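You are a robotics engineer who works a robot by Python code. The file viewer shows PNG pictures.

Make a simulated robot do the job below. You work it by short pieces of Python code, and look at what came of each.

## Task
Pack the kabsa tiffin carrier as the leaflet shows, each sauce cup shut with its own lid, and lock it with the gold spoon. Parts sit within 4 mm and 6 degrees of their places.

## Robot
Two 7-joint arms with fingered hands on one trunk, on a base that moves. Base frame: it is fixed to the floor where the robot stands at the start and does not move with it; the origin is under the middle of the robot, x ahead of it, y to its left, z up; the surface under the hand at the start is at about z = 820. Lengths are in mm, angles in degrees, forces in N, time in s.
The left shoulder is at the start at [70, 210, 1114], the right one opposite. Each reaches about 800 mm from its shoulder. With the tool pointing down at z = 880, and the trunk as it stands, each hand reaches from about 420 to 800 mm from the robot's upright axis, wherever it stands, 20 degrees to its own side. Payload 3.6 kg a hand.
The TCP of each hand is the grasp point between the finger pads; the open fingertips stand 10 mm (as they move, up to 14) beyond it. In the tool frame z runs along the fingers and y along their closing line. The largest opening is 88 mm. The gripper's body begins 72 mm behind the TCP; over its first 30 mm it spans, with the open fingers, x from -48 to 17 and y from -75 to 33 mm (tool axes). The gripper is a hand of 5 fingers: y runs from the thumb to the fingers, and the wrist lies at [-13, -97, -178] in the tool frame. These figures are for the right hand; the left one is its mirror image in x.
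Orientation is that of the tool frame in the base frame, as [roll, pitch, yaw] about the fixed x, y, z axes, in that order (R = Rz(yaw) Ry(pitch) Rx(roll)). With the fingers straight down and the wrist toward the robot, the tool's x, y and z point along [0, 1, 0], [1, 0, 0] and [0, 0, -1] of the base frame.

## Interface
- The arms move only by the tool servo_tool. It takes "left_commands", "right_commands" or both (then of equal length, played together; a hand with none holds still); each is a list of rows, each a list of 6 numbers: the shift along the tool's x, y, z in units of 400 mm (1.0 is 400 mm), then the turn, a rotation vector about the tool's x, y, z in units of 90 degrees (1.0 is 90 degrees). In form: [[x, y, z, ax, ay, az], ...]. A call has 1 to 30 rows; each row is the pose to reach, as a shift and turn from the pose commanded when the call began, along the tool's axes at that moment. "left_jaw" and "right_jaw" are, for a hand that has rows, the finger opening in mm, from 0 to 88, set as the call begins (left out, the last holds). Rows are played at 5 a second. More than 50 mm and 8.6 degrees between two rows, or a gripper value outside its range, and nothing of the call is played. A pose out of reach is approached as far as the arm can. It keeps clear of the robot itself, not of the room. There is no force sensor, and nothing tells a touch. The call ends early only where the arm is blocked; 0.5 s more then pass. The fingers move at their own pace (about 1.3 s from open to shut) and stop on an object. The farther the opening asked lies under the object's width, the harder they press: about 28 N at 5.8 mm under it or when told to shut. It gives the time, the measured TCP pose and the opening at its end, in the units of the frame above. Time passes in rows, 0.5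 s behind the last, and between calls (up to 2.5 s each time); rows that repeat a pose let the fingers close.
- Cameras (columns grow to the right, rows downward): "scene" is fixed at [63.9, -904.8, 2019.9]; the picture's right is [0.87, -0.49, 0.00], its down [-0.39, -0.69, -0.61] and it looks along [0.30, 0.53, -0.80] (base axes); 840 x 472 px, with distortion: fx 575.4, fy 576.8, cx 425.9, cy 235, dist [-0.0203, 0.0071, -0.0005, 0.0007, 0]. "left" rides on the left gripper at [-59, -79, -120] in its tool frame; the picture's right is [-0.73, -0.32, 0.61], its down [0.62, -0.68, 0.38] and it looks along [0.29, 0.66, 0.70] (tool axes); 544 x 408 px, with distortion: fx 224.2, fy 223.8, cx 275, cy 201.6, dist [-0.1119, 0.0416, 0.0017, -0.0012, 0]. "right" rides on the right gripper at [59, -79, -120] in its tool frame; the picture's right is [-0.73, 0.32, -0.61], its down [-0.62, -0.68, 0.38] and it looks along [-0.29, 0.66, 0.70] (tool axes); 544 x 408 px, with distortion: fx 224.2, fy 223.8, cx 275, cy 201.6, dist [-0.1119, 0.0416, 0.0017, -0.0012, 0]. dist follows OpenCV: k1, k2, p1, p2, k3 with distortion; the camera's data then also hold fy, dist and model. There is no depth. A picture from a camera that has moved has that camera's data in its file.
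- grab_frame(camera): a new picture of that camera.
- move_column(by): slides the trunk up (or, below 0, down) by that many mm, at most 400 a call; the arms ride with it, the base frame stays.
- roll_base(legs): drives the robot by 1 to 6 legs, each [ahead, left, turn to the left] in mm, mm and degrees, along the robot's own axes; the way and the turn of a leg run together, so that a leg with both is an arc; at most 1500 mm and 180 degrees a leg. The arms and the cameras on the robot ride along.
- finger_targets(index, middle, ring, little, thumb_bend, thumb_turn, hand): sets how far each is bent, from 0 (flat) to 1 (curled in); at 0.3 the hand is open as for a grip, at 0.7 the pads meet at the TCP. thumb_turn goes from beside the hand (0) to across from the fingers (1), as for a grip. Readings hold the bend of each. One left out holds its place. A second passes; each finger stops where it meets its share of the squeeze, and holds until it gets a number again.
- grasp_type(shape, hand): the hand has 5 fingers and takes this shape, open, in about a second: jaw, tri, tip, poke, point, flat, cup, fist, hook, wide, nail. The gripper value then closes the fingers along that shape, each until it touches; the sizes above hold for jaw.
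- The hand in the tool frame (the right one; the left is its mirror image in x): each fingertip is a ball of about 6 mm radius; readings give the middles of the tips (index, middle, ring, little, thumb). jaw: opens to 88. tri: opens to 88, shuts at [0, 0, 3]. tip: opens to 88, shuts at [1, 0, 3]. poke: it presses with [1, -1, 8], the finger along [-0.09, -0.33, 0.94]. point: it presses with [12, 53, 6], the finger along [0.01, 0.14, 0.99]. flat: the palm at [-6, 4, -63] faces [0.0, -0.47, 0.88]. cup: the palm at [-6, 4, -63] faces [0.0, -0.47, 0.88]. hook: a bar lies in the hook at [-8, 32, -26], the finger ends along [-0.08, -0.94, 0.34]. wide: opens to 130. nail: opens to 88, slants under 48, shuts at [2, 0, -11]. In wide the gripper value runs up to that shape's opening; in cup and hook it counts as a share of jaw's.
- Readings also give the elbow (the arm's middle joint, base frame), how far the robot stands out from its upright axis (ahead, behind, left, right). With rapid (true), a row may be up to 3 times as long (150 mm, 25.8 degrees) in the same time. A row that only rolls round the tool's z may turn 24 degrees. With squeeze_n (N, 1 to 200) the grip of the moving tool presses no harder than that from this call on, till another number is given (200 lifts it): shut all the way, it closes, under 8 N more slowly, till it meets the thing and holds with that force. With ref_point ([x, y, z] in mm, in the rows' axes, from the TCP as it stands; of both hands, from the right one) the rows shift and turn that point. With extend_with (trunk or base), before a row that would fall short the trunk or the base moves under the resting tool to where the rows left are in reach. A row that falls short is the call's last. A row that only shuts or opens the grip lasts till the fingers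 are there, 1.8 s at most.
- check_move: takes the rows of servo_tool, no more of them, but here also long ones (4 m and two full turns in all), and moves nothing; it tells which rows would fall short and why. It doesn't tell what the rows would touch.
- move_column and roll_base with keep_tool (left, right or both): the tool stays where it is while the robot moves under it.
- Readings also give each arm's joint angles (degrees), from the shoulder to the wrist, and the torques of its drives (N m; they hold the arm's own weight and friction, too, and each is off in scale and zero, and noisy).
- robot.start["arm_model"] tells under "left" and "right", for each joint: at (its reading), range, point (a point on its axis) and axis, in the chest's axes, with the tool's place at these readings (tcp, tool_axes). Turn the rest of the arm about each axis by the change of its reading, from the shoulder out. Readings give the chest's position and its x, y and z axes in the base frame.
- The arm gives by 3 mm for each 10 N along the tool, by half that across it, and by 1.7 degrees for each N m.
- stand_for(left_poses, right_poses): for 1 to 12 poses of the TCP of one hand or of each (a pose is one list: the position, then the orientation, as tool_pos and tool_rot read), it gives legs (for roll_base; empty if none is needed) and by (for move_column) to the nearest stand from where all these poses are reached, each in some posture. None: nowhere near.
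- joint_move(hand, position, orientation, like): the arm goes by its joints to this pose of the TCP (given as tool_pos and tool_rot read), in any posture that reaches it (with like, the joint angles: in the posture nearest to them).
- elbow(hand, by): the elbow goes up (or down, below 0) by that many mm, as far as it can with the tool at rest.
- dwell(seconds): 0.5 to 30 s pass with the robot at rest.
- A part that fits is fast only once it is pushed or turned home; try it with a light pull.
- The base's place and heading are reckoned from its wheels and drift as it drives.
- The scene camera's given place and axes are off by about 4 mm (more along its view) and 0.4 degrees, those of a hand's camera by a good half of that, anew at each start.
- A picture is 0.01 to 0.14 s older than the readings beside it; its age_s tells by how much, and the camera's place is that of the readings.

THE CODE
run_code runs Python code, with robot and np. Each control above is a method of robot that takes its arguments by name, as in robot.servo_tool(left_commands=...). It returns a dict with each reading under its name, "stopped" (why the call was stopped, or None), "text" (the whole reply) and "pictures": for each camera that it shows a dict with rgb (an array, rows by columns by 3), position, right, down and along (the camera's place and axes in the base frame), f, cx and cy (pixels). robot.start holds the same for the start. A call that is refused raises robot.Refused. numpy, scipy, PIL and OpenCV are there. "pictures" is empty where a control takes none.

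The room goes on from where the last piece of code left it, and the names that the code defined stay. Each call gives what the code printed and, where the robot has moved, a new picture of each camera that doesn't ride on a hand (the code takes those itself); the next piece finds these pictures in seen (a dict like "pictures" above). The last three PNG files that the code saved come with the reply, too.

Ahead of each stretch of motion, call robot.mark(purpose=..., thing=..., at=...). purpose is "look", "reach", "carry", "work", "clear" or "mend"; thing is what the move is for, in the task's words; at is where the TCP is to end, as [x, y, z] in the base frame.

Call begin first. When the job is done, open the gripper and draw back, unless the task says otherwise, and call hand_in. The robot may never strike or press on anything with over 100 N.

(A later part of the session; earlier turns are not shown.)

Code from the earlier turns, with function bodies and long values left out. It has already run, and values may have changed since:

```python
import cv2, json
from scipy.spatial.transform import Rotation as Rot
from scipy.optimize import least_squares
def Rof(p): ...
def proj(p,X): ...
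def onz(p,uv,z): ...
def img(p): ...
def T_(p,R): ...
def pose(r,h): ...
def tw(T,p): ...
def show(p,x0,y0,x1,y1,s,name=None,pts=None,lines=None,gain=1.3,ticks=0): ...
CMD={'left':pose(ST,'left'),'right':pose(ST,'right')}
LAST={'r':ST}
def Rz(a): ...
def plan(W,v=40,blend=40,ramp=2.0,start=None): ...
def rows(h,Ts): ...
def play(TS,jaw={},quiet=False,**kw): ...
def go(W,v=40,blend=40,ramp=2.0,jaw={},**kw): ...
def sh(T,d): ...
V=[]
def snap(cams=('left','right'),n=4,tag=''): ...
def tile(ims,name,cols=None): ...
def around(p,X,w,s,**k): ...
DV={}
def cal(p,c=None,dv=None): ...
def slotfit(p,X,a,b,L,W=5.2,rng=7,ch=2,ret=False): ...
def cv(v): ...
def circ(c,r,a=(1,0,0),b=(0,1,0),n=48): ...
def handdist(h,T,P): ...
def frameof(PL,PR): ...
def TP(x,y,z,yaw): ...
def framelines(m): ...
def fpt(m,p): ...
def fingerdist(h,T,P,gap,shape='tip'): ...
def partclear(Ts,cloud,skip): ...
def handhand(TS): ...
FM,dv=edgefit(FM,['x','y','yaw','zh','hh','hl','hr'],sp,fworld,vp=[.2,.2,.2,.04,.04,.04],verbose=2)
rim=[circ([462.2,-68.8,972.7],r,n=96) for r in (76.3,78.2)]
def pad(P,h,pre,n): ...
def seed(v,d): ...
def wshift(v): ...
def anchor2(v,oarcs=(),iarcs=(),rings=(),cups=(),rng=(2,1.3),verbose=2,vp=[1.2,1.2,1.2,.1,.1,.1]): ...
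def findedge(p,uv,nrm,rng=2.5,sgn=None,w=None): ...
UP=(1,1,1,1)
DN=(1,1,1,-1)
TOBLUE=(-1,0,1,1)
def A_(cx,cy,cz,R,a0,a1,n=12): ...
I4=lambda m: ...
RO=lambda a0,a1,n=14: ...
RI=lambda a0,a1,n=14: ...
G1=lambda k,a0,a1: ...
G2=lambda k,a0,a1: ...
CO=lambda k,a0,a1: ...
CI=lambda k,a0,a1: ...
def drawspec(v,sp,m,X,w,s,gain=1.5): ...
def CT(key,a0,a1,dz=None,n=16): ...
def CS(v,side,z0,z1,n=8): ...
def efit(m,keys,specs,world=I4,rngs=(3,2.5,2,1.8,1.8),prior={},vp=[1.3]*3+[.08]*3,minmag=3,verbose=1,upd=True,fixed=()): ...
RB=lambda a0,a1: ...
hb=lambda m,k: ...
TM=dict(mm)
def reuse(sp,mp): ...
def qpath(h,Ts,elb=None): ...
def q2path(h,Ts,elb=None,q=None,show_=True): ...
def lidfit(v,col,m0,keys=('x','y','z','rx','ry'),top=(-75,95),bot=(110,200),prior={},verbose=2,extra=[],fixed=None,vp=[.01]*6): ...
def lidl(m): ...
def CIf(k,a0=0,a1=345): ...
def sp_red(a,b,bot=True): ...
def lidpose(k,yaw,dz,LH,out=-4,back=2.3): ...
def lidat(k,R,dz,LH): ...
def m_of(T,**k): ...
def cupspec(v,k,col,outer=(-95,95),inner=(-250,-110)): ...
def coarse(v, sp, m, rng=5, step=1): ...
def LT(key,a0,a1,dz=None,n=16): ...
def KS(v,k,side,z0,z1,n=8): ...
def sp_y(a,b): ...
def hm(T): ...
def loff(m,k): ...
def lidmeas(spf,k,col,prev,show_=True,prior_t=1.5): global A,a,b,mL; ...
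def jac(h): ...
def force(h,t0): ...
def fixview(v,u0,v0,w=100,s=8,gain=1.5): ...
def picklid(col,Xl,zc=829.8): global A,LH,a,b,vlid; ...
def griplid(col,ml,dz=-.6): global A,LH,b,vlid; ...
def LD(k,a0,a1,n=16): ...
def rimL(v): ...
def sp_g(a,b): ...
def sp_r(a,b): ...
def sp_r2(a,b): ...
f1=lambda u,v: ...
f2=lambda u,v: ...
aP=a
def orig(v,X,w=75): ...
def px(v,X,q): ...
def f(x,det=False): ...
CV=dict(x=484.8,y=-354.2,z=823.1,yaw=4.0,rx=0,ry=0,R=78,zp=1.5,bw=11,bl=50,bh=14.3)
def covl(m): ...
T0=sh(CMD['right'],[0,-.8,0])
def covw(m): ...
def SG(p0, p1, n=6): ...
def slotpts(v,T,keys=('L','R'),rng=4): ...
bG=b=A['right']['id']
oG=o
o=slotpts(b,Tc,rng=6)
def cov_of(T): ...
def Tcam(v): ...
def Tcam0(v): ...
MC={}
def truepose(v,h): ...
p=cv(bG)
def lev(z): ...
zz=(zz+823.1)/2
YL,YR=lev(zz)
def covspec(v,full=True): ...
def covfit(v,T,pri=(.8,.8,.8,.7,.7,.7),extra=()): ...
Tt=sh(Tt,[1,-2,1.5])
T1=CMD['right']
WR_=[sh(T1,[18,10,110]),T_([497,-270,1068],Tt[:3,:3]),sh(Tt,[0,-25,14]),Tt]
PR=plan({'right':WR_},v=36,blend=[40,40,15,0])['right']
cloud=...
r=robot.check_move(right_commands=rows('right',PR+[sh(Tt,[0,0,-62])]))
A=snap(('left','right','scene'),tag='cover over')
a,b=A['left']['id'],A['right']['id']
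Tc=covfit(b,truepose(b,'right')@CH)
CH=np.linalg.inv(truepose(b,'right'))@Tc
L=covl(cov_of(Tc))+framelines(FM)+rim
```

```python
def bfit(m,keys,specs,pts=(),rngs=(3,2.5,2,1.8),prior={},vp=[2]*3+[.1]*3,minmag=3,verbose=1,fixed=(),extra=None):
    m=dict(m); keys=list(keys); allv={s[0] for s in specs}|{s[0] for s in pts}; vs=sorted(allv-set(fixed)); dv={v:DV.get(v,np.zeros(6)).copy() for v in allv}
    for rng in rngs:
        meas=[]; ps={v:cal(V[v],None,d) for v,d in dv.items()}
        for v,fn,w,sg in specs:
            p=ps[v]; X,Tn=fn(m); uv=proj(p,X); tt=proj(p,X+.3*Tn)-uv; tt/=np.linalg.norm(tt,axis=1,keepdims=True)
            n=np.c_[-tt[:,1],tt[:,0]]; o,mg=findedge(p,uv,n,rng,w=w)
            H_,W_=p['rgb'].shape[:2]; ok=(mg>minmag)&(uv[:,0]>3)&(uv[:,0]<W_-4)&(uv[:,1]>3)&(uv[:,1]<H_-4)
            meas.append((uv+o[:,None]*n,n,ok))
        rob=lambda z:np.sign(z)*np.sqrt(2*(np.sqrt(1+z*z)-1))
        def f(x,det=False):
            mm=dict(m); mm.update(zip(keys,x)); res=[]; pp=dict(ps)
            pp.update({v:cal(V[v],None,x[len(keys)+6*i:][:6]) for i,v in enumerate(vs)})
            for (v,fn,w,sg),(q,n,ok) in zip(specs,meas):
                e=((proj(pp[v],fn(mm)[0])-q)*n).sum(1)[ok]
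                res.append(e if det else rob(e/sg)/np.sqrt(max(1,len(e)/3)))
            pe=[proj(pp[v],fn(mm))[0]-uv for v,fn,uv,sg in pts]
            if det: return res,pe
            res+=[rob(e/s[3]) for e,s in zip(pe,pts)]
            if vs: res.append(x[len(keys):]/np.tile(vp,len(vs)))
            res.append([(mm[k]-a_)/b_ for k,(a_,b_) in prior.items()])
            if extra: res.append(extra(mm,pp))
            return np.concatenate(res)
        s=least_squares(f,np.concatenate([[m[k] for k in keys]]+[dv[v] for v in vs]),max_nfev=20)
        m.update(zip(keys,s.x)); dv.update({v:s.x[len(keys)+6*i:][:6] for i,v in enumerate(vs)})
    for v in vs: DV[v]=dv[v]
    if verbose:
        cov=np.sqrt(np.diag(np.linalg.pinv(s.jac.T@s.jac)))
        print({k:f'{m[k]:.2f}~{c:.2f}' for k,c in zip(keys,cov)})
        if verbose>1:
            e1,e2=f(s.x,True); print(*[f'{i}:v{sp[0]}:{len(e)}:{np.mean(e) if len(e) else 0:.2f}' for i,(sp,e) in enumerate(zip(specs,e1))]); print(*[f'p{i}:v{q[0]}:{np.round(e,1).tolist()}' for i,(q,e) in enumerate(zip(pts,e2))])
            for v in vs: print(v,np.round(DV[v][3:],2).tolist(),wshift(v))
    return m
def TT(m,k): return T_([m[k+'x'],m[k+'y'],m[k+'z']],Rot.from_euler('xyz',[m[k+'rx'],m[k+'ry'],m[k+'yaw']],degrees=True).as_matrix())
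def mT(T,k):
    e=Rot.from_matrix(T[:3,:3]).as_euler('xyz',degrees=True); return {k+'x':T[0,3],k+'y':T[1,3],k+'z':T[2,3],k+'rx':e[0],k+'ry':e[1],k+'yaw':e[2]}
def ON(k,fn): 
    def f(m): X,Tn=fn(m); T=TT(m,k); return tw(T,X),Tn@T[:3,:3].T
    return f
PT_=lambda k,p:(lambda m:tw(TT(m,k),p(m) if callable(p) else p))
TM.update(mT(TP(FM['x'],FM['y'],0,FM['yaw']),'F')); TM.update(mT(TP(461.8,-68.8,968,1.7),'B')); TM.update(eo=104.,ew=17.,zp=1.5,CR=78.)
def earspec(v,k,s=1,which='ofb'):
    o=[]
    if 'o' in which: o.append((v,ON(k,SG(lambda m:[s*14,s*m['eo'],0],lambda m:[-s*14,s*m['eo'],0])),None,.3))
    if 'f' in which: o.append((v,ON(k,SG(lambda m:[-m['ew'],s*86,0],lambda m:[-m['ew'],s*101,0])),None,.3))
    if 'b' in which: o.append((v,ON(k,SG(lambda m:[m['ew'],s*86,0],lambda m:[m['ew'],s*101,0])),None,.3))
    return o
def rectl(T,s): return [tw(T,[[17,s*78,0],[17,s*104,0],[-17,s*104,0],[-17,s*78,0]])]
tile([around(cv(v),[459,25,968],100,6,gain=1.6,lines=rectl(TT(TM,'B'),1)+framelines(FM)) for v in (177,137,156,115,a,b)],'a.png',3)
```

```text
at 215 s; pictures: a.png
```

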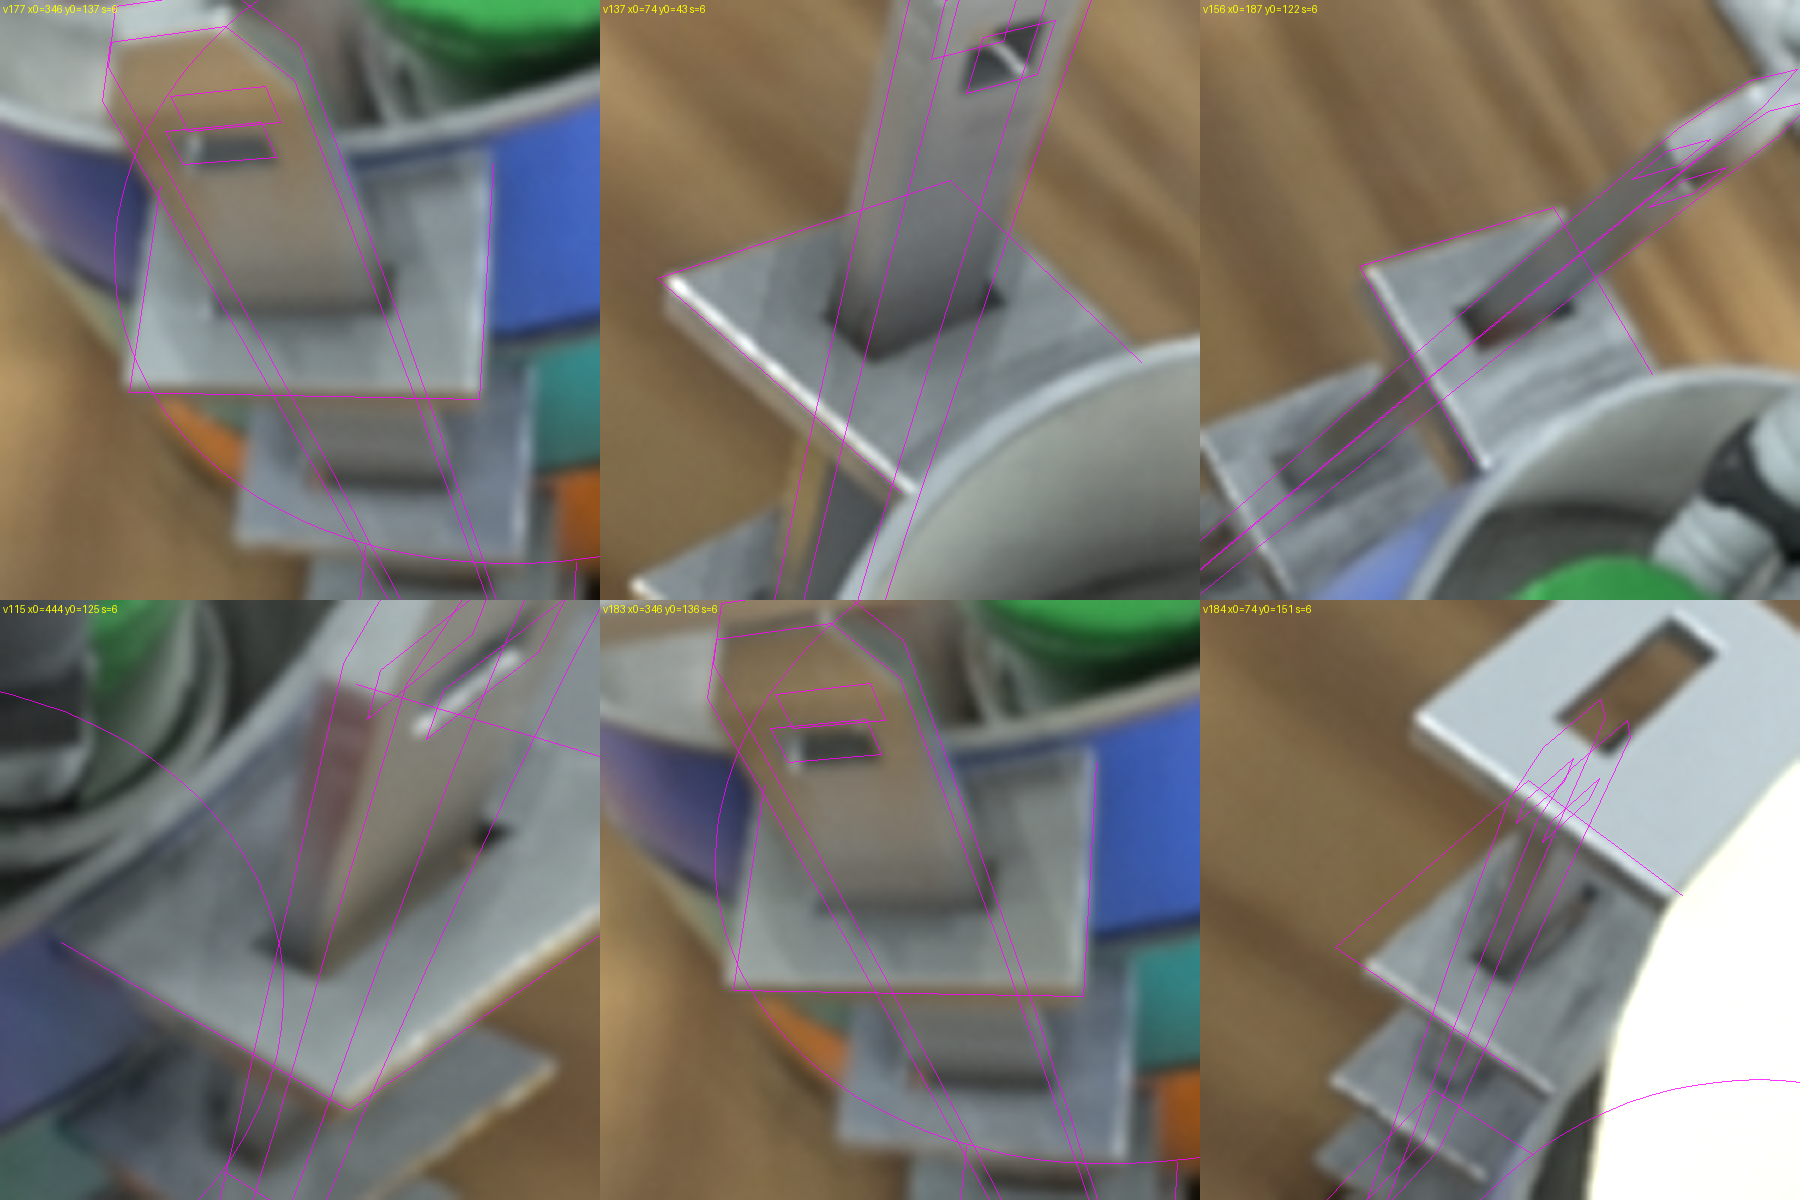

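```python
Z=lambda q,o,s:(np.array(q,float)+.5)/s-.5+np.array(o)
cm=lambda m:[-m['ew'],m['eo'],0]; cp=lambda m:[m['ew'],m['eo'],0]
pts0=[(177,PT_('B',cm),Z((480,392),(346,137),6),.5),(137,PT_('B',cm),Z((65,280),(74,43),6),.5),(156,PT_('B',cm),Z((165,268),(187,122),6),.5),(177,PT_('B',cp),Z((123,384),(346,137),6),.5),(156,PT_('B',cp),Z((362,209),(187,122),6),.5),(115,PT_('B',cp),Z((347,498),(444,125),6),.5)]
mb=bfit(TM,['Bx','Bz','eo','ew'],[],pts0,fixed=(177,137,156,115),verbose=2,rngs=(1,)); 
for k in ('Bx','Bz','eo','ew'): TM[k]=mb[k]
TM['Bo']=TM['eo']; TM['eo']=103.6
def bear(v,which='ofb'):
    o=[]
    if 'o' in which: o.append((v,ON('B',SG(lambda m:[14,m['Bo'],0],lambda m:[-14,m['Bo'],0])),None,.4))
    if 'f' in which: o.append((v,ON('B',SG(lambda m:[-m['ew'],86,0],lambda m:[-m['ew'],101,0])),None,.4))
    if 'b' in which: o.append((v,ON('B',SG(lambda m:[m['ew'],86,0],lambda m:[m['ew'],101,0])),None,.4))
    return o
def tmatch(v0,v1,uv,w=9,r=7):
    # where the patch at uv of view v0 lies in view v1
    u,v=np.round(uv).astype(int); I0=img(V[v0]).astype(np.float32); I1=img(V[v1]).astype(np.float32)
    A_0=cv2.resize(I0[v-w:v+w+1,u-w:u+w+1],None,fx=6,fy=6,interpolation=cv2.INTER_CUBIC); B_0=cv2.resize(I1[v-w-r:v+w+r+1,u-w-r:u+w+r+1],None,fx=6,fy=6,interpolation=cv2.INTER_CUBIC)
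    M=cv2.matchTemplate(B_0,A_0,cv2.TM_CCOEFF_NORMED); k=np.unravel_index(M.argmax(),M.shape); return np.array(uv)+[k[1]/6-r,k[0]/6-r],float(M.max())
# marks of the frame and the stack in the resting left camera (view 177)
LM=[(tw(TT(TM,'B'),[-TM['ew'],TM['Bo'],0])[0],None),(tw(TT(TM,'B'),[TM['ew'],TM['Bo'],0])[0],None),(fpt(FM,[0,FM['d']+1.75,FM['zh']]),Z((311,363),(345,117),8)),(tw(TT(TM,'B'),[-17,103.5,-49.3])[0],None),(tw(TT(TM,'B'),[-17,103.5,-94.5])[0],None)]
LM=[(X,proj(cv(177),X)[0] if uv is None else uv) for X,uv in LM]
def lmarks(v,use=(0,1,2,3,4)):
    o=[]
    for i in use:
        X,uv=LM[i]; q,sc=tmatch(177,v,uv)
        if sc>.8: o.append((v,(lambda m,X=X:X),q,.3))
        else: print('mark',i,'weak',round(sc,2))
    return o
sl=slotpts(b,truepose(b,'right')@CH)
pts=lmarks(a)+[(b,PT_('B',lambda m:[-m['ew'],m['Bo'],0]),Z((167,365),(74,151),6),.4),(b,PT_('C',[0,92.25,0]),sl['L'][0],.3),(b,PT_('C',[0,-92.25,0]),sl['R'][0],.3),
     (a,PT_('C',[0,92.25,0]),Z((391,449),(270,0),4),.7),(a,PT_('C',cm),Z((567,502),(270,0),4),.8),(a,PT_('C',cp),Z((226,566),(270,0),4),.8)]
seed(b,[-1,4,-1])
def stiff(v,Cm,k='C',sg=(.6,.6,.6,.4,.8,.4)):
    def f(m,pp):
        p=pp[v]; D=np.linalg.inv(T_(p['position'],Rof(p).T)@np.linalg.inv(MC[p['cam']])@Cm)@TT(m,k)
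        return np.r_[D[:3,3],np.degrees(Rot.from_matrix(D[:3,:3]).as_rotvec())]/sg
    return f
m0=dict(TM,**mT(truepose(b,'right')@CH,'C')); CK=['Cx','Cy','Cz','Crx','Cry','Cyaw']
sp=bear(b,'of')+[(b,RB(150,200),TOBLUE,.4),(b,RI(140,200),UP,.3),(a,RB(110,160),TOBLUE,.3)]
m1=bfit(m0,CK,sp,pts,extra=stiff(b,CH),verbose=2,vp=[2.5]*3+[.1]*3)
def soff(m,k='C'):
    D=np.linalg.inv(TT(m,'F'))@TT(m,k); return [np.round(tw(D,[0,s*92.25,0])[0]-[0,s*92.25,FM['zt']],2).tolist() for s in (1,-1)]
print(soff(m1))
L=covl(cov_of(TT(m1,'C')))+framelines(FM)+rim+rectl(TT(TM,'B'),1)
tile([show(cv(a),290,20,490,220,4,gain=1.4,lines=L),show(cv(b),60,110,260,310,4,gain=1.4,lines=L)],'a.png')
```

```text
{'Bx': '461.68~0.15', 'Bz': '968.93~0.27', 'eo': '103.35~0.13', 'ew': '16.95~0.15'}

p0:v177:[0.0, -0.5] p1:v137:[-0.1, -0.5] p2:v156:[0.1, 0.0] p3:v177:[1.1, -0.0] p4:v156:[-0.5, -0.1] p5:v115:[-0.4, 0.4]
{'Cx': '462.12~0.22', 'Cy': '-68.77~0.21', 'Cz': '1036.22~0.55', 'Crx': '-0.48~0.22', 'Cry': '-0.05~0.66', 'Cyaw': '3.14~0.14'}
0:v184:6:-0.24 1:v184:6:0.10 2:v184:6:0.32 3:v184:12:-0.51 4:v183:10:0.14
p0:v183:[-0.1, 0.3] p1:v183:[0.6, 0.0] p2:v183:[-0.7, -0.4] p3:v183:[0.0, -0.3] p4:v183:[-0.1, -0.2] p5:v184:[-0.9, 0.0] p6:v184:[-0.1, 0.0] p7:v184:[0.0, 0.0] p8:v183:[-0.4, -0.1] p9:v183:[0.1, 0.2] p10:v183:[0.0, -0.1]
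183 [0.05, 0.03, 0.04] [ 0.   2.1 -0.3]
184 [0.02, -0.01, -0.01] [0.  3.  0.2]
[[-2.0, 0.03, 17.68], [2.73, 0.09, 19.25]]
at 215 s; pictures: a.png
```

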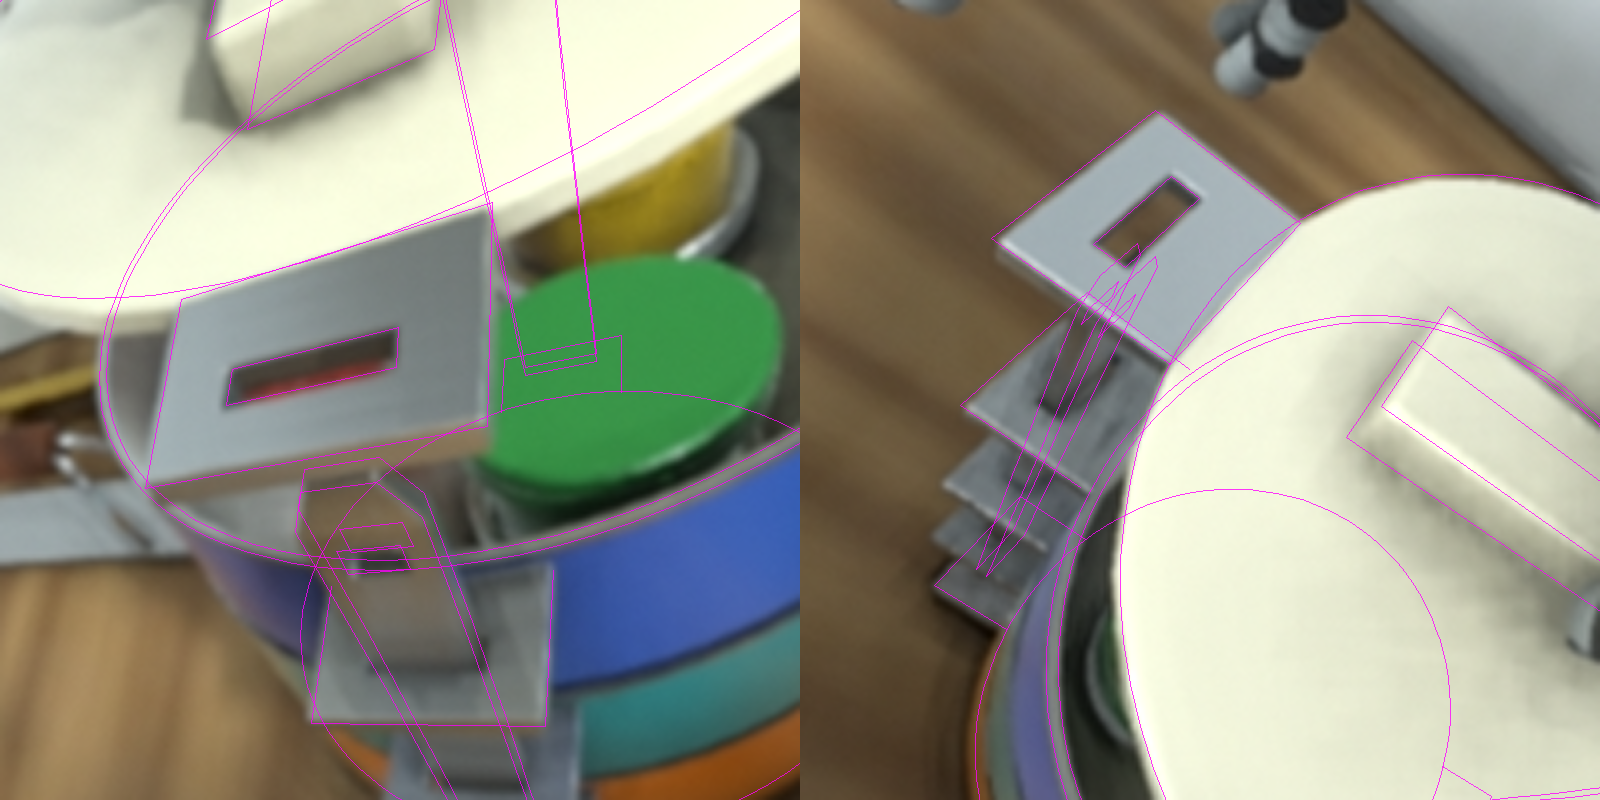

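```python
def partmove(h,Tnow,Tgoal): return Tgoal@np.linalg.inv(Tnow)@CMD[h]
mC=m1; CH=np.linalg.inv(truepose(b,'right'))@TT(m1,'C')
Tn=partmove('right',TT(m1,'C'),TP(FM['x'],FM['y'],FM['zt']+6.5,FM['yaw']))
go({'right':[Tn]},v=6,ramp=1.2)
def covmeas(show_=True):
    global a,b,A,mC,CH
    a0,b0=a,b; A=snap(('left','right'),tag='cover'); a,b=A['left']['id'],A['right']['id']; DV[a]=DV[a0].copy(); DV[b]=DV[b0].copy()
    Tc=truepose(b,'right')@CH; sl=slotpts(b,Tc,rng=5); print(sl)
    m0=dict(TM,**mT(Tc,'C'))
    pts=lmarks(a,(0,1,3,4))+[(b,PT_('C',[0,92.25,0]),sl['L'][0],.4),(b,PT_('C',[0,-92.25,0]),sl['R'][0],.4)]
    sp=bear(b,'of')+[(b,RB(150,200),TOBLUE,.4),(b,RI(140,200),UP,.3),(a,RB(110,160),TOBLUE,.3)]+earspec(a,'C',1,'ofb')+earspec(b,'C',1,'ob')+[(a,ON('C',SG([-7,94.85,0],[7,94.85,0])),None,.3)]
    mC=bfit(m0,CK,sp,pts,extra=stiff(b,CH),verbose=2,vp=[2.5]*3+[.1]*3,rngs=(4,3,2.5,2)); print(soff(mC))
    L=covl(cov_of(TT(mC,'C')))+framelines(FM)+rectl(TT(TM,'B'),1)
    XL=tw(TT(mC,'C'),[0,92,-8]); XR=tw(TT(mC,'C'),[0,-92,0])
    tile([around(cv(v),X,w,s,gain=1.4,lines=l) for l in (None,L) for v,X,w,s in ((a,XL,120,5),(b,XL,100,6),(b,XR,60,10))],'a.png',3)
covmeas()
```

```text
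t 216.4 stopped None chest [3.4, 0.8, 1163.0]
  right [ 461.5  -68.5 1035.5] err [-1.  -0.8 -4. ] [-0.06, 0.08, -0.25] gap 13.6 q [127.0, 31.0, -118.0, 127.0, 70.0, -69.0, 101.0]
{'L': (array([146.7, 164.8]), 0.9784577488899231), 'R': (array([341.6, 304.9]), 0.9893084764480591)}
{'Cx': '461.95~0.22', 'Cy': '-69.26~0.16', 'Cz': '1023.41~0.49', 'Crx': '0.35~0.19', 'Cry': '-0.68~0.48', 'Cyaw': '1.96~0.13'}
0:v187:5:-0.09 1:v187:6:0.12 2:v187:6:0.60 3:v187:11:-0.53 4:v186:9:-0.05 5:v186:6:0.28 6:v186:5:0.49 7:v186:6:-0.20 8:v187:6:0.15 9:v187:6:-0.15 10:v186:4:0.44
p0:v186:[0.1, 0.1] p1:v186:[0.0, 0.1] p2:v186:[0.1, 0.0] p3:v186:[-0.1, 0.1] p4:v187:[0.5, 0.1] p5:v187:[0.0, -0.1]
186 [-0.02, 0.04, 0.06] [ 0.5  1.2 -1.9]
187 [0.05, 0.01, -0.04] [-0.4  2.3 -1.4]
[[-0.28, -0.43, 6.21], [0.64, -0.42, 5.1]]
at 216 s; pictures: scene, a.png
```

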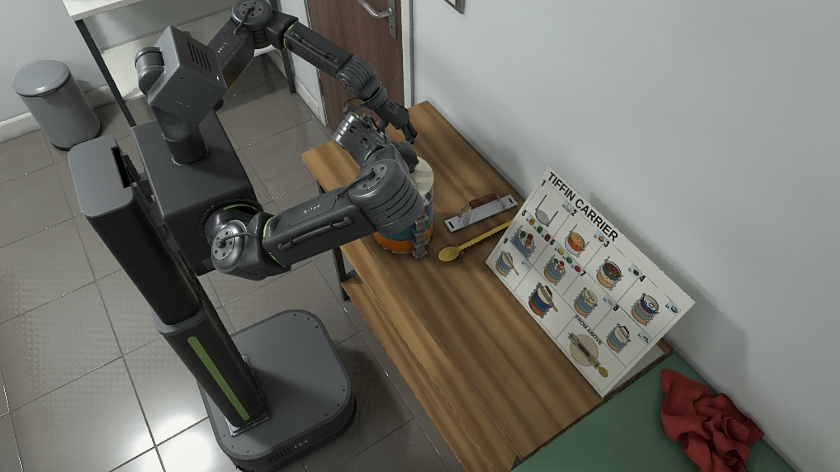

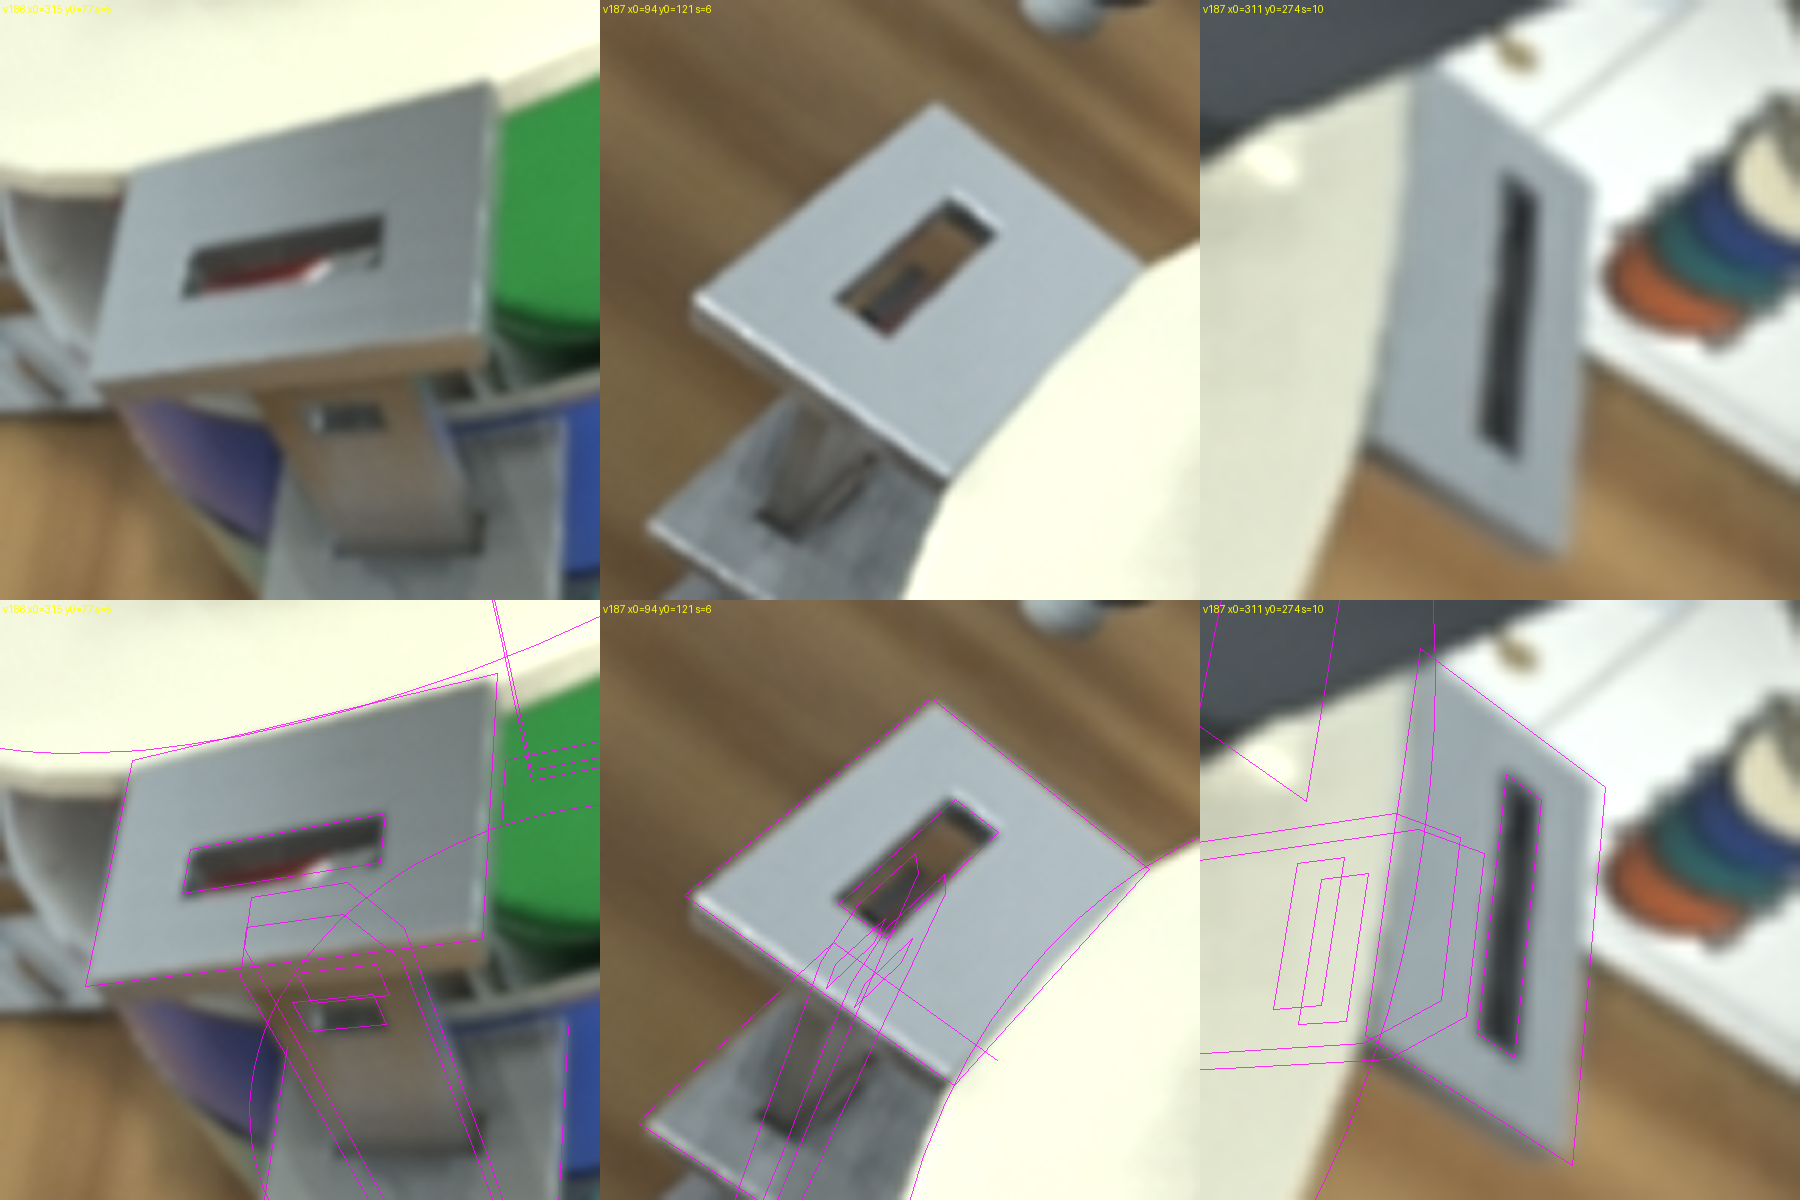

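```python
CH=np.linalg.inv(truepose(b,'right'))@TT(mC,'C'); tq0=np.array(LAST['r']['right_joint torques'])
T0=sh(CMD['right'],[-.1,.7,0])
play({'right':[sh(T0,[0,0,-z]) for z in (.7,3,6,10,14,17)]})
print(force('right',tq0))
covmeas()
```

```text
t 218.1 stopped None chest [3.5, 0.9, 1163.0]
  right [ 461.1  -67.  1020.1] err [-1.3 -0.  -2.4] [-0.16, 0.08, -0.25] gap 13.2 q [125.0, 30.0, -119.0, 128.0, 67.0, -69.0, 103.0]
(array([-2.7, -0.8,  0.8]), array([-0.2,  0.1,  0. ,  1. , -0. ,  0. ,  0. ]))
{'L': (array([149.8, 165.8]), 0.7463099956512451), 'R': (array([341.4, 305.5]), 0.7920898199081421)}
{'Cx': '461.80~0.22', 'Cy': '-67.67~0.16', 'Cz': '1005.68~0.52', 'Crx': '0.40~0.21', 'Cry': '-1.47~0.53', 'Cyaw': '1.58~0.13'}
0:v189:5:-0.16 1:v189:6:0.07 2:v189:6:1.11 3:v189:10:-0.31 4:v188:9:-0.08 5:v188:6:0.26 6:v188:6:0.33 7:v188:6:-0.29 8:v189:6:-0.05 9:v189:6:0.01 10:v188:6:0.73
p0:v188:[-0.1, 0.5] p1:v188:[-0.1, 0.0] p2:v188:[0.2, 0.0] p3:v188:[-0.1, 0.1] p4:v189:[-1.9, -1.5] p5:v189:[-0.0, -0.0]
188 [-0.03, 0.02, 0.04] [ 0.4  1.1 -2.2]
189 [-0.02, 0.03, 0.02] [-0.2  2.1 -2.3]
[[0.21, 1.17, -11.42], [-0.05, 1.17, -12.72]]
at 218 s; pictures: scene, a.png
```

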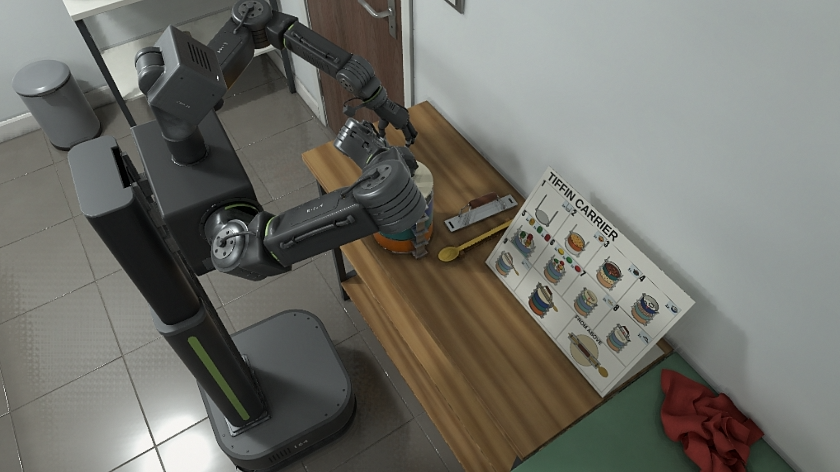

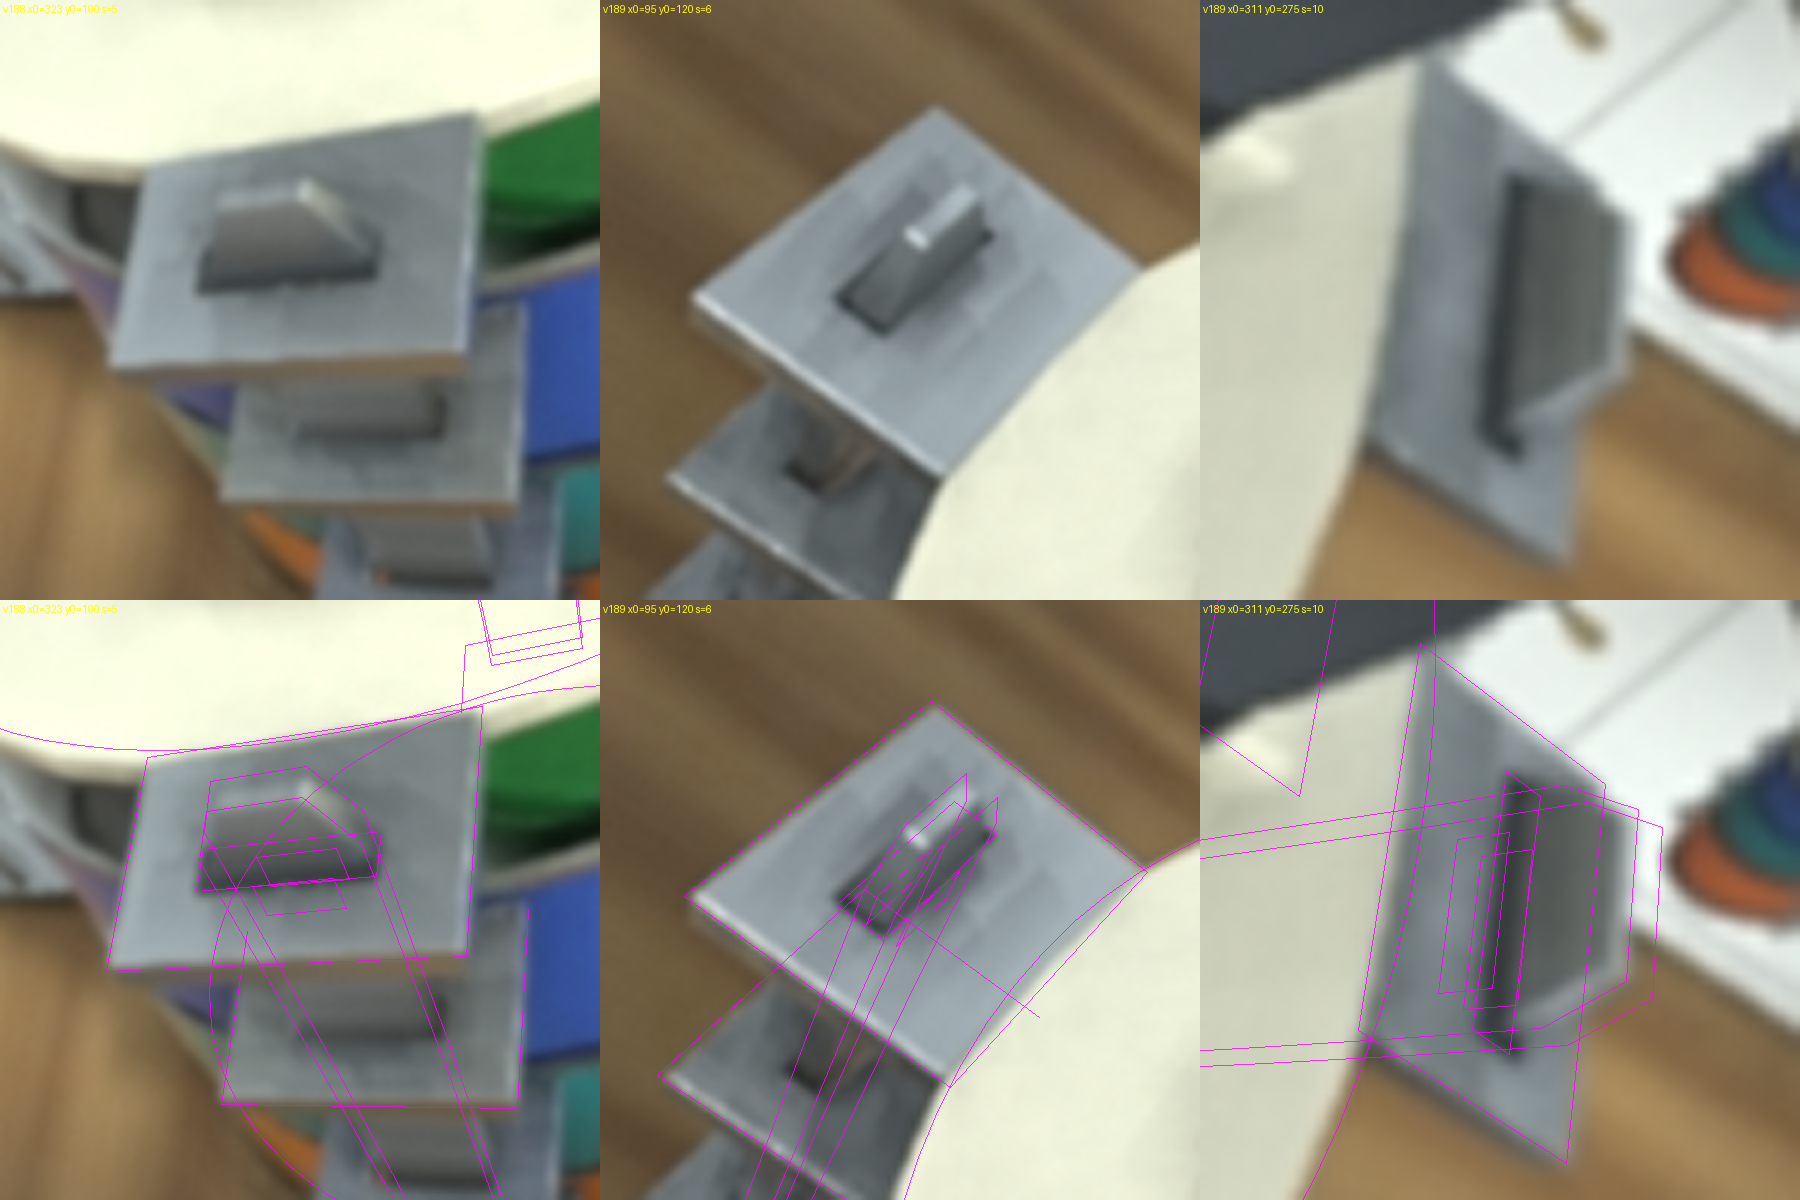

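```python
T0=sh(CMD['right'],[0,-.5,0])
play({'right':[sh(T0,[0,0,-z]) for z in (4,11,18,24,28,30.5)]})
print(force('right',tq0))
A=snap(('left','right'),tag='cover down'); a0,b0=a,b; a,b=A['left']['id'],A['right']['id']; DV[a]=DV[a0].copy(); DV[b]=DV[b0].copy()
Tc=TP(FM['x'],FM['y'],976.3,FM['yaw']); L=covl(cov_of(Tc))
show(cv(a),270,0,544,290,4,gain=1.2).save('a.png')
show(cv(b),60,90,400,408,3,gain=1.2,lines=L).save('b.png')
```

```text
t 219.5 stopped None chest [3.4, 0.9, 1163.1]
  right [461.  -66.7 991.7] err [-1.4  0.8 -0.3] [-0.06, -0.12, -0.15] gap 13.2 q [122.0, 29.0, -122.0, 128.0, 62.0, -68.0, 107.0]
(array([-5.5, -2.5,  0.3]), array([-1. ,  0.5, -0.7,  2.2,  0.3,  0.2,  0. ]))
at 219 s; pictures: scene, a.png, b.png
```

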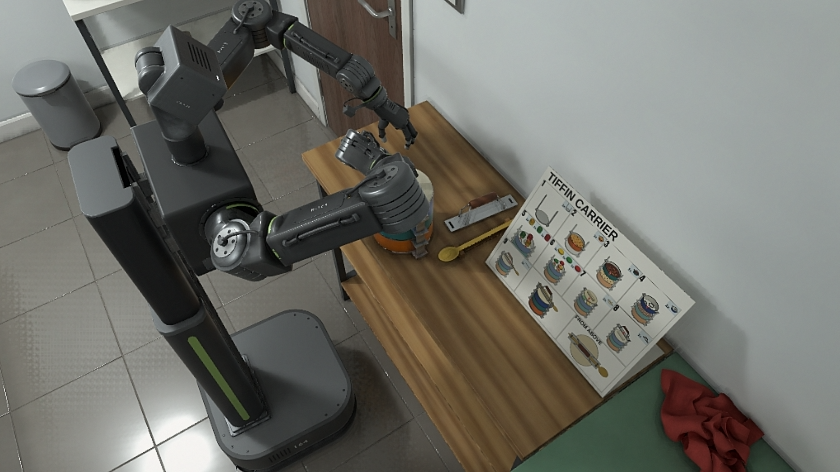

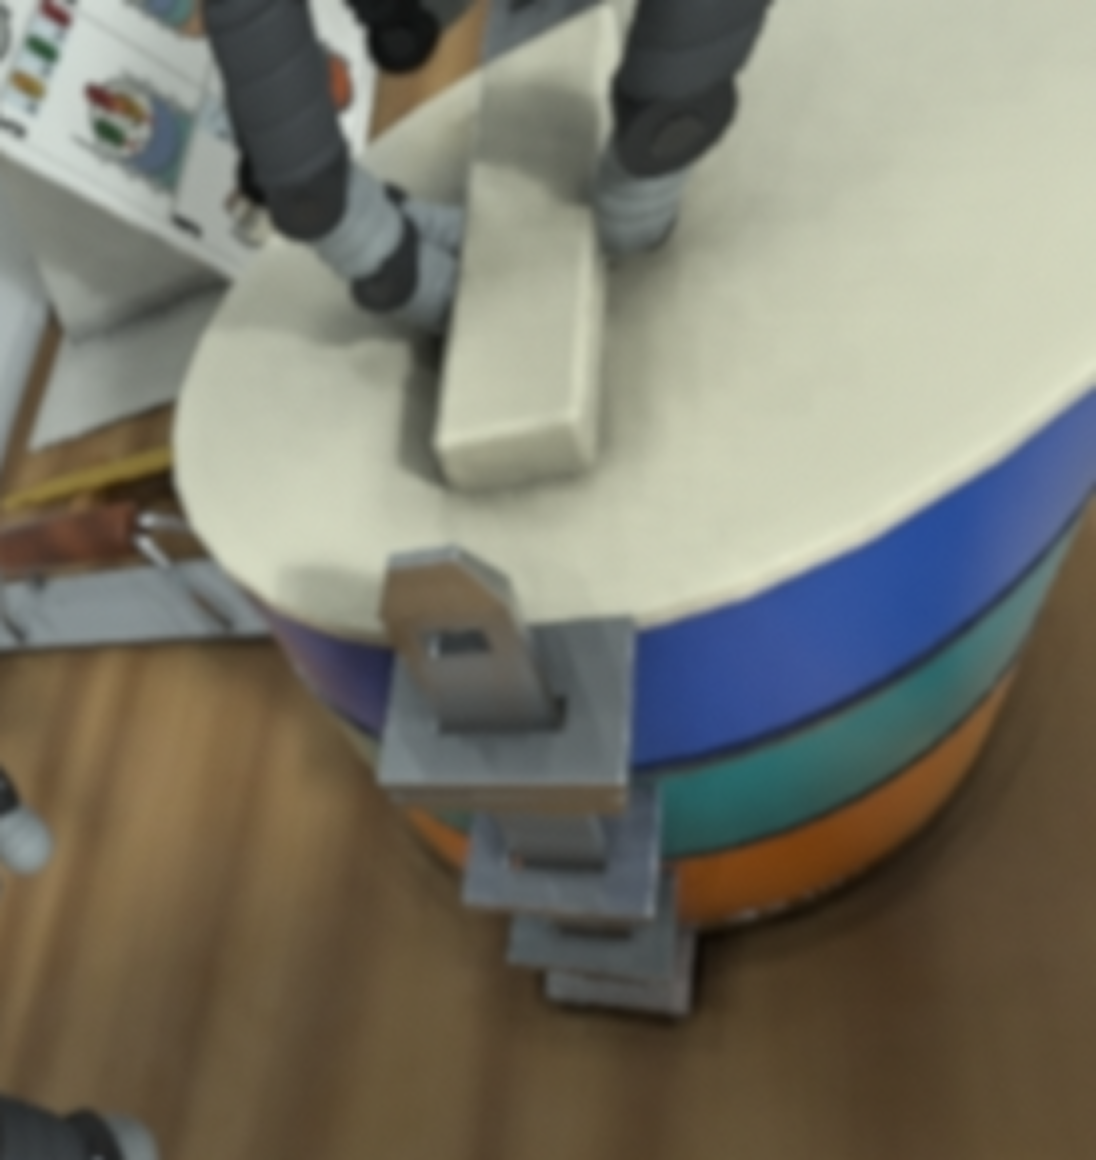

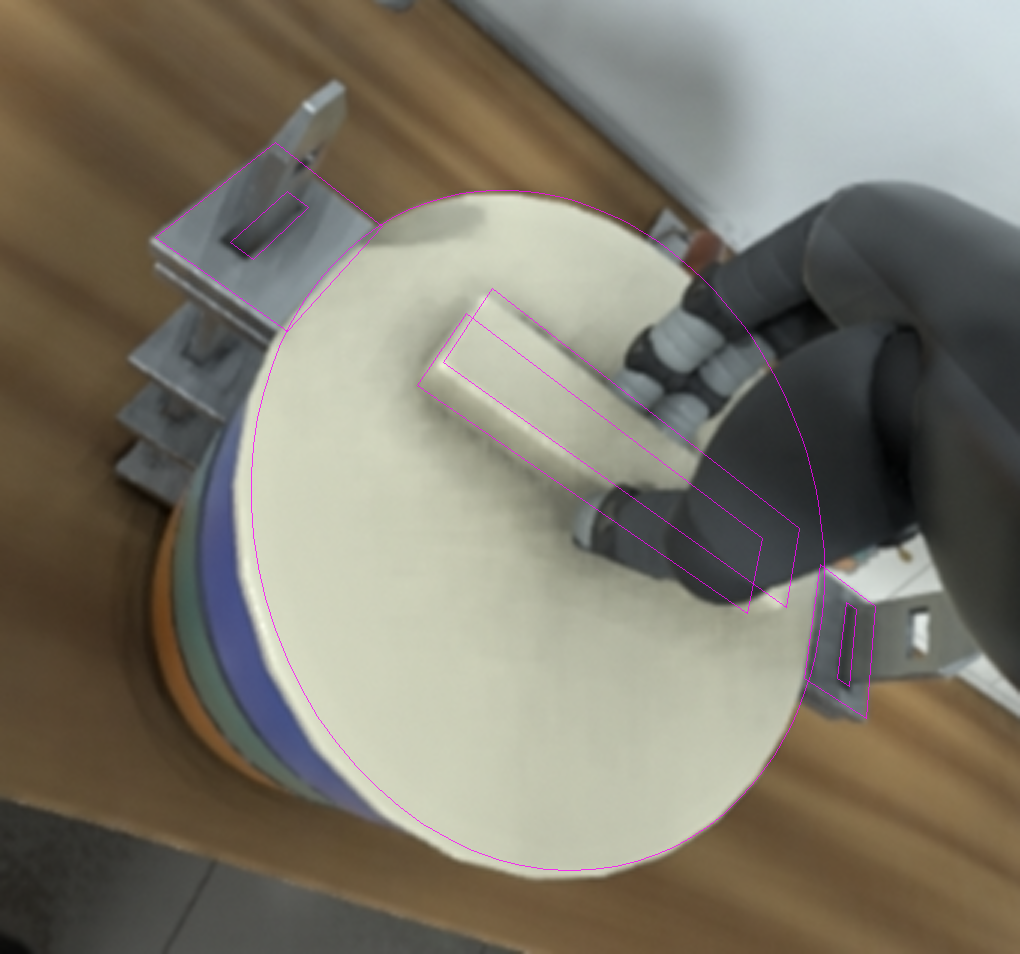

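```python
for v in (114,132,178,115,131,123,182,113,177): print(v,V[v]['cam'],cv(v)['position'],[np.round(proj(cv(v),X)[0]).astype(int).tolist() for X in ([580,-120,824],[764,-127,824],[521,-202,842],[780,-192,842])])
show(cv(114),135,90,285,215,8,gain=1.3).save('a.png')
show(cv(178),65,0,265,130,8,gain=1.3).save('b.png')
show(cv(123),255,40,375,130,12,gain=1.5).save('c.png')
```

```text
114 right [ 366.3 -302.1 1160.4] [[167, 137], [239, 121], [165, 183], [264, 138]]
132 right [ 382.1 -259.  1156. ] [[185, 177], [259, 171], [173, 228], [280, 193]]
178 right [ 398.2 -298.3  984.9] [[96, 7], [215, 14], [121, 82], [257, 38]]
115 left [ 529.4   61.  1111.2] [[321, 224], [239, 291], [317, 163], [217, 264]]
131 left [ 440.9   10.8 1082.4] [[285, 268], [202, 317], [291, 196], [186, 284]]
123 right [ 343.2 -544.1  977.9] [[295, 62], [346, 109], [284, 63], [363, 128]]
182 right [ 400.6 -296.8  986.8] [[92, 14], [212, 17], [118, 89], [254, 41]]
113 left [ 361.2 -122.9 1081.6] [[265, 208], [208, 170], [319, 167], [214, 137]]
177 left [ 423.8   91.6 1105.2] [[347, 146], [266, 153], [388, 91], [265, 125]]
at 219 s; pictures: a.png, b.png, c.png
```

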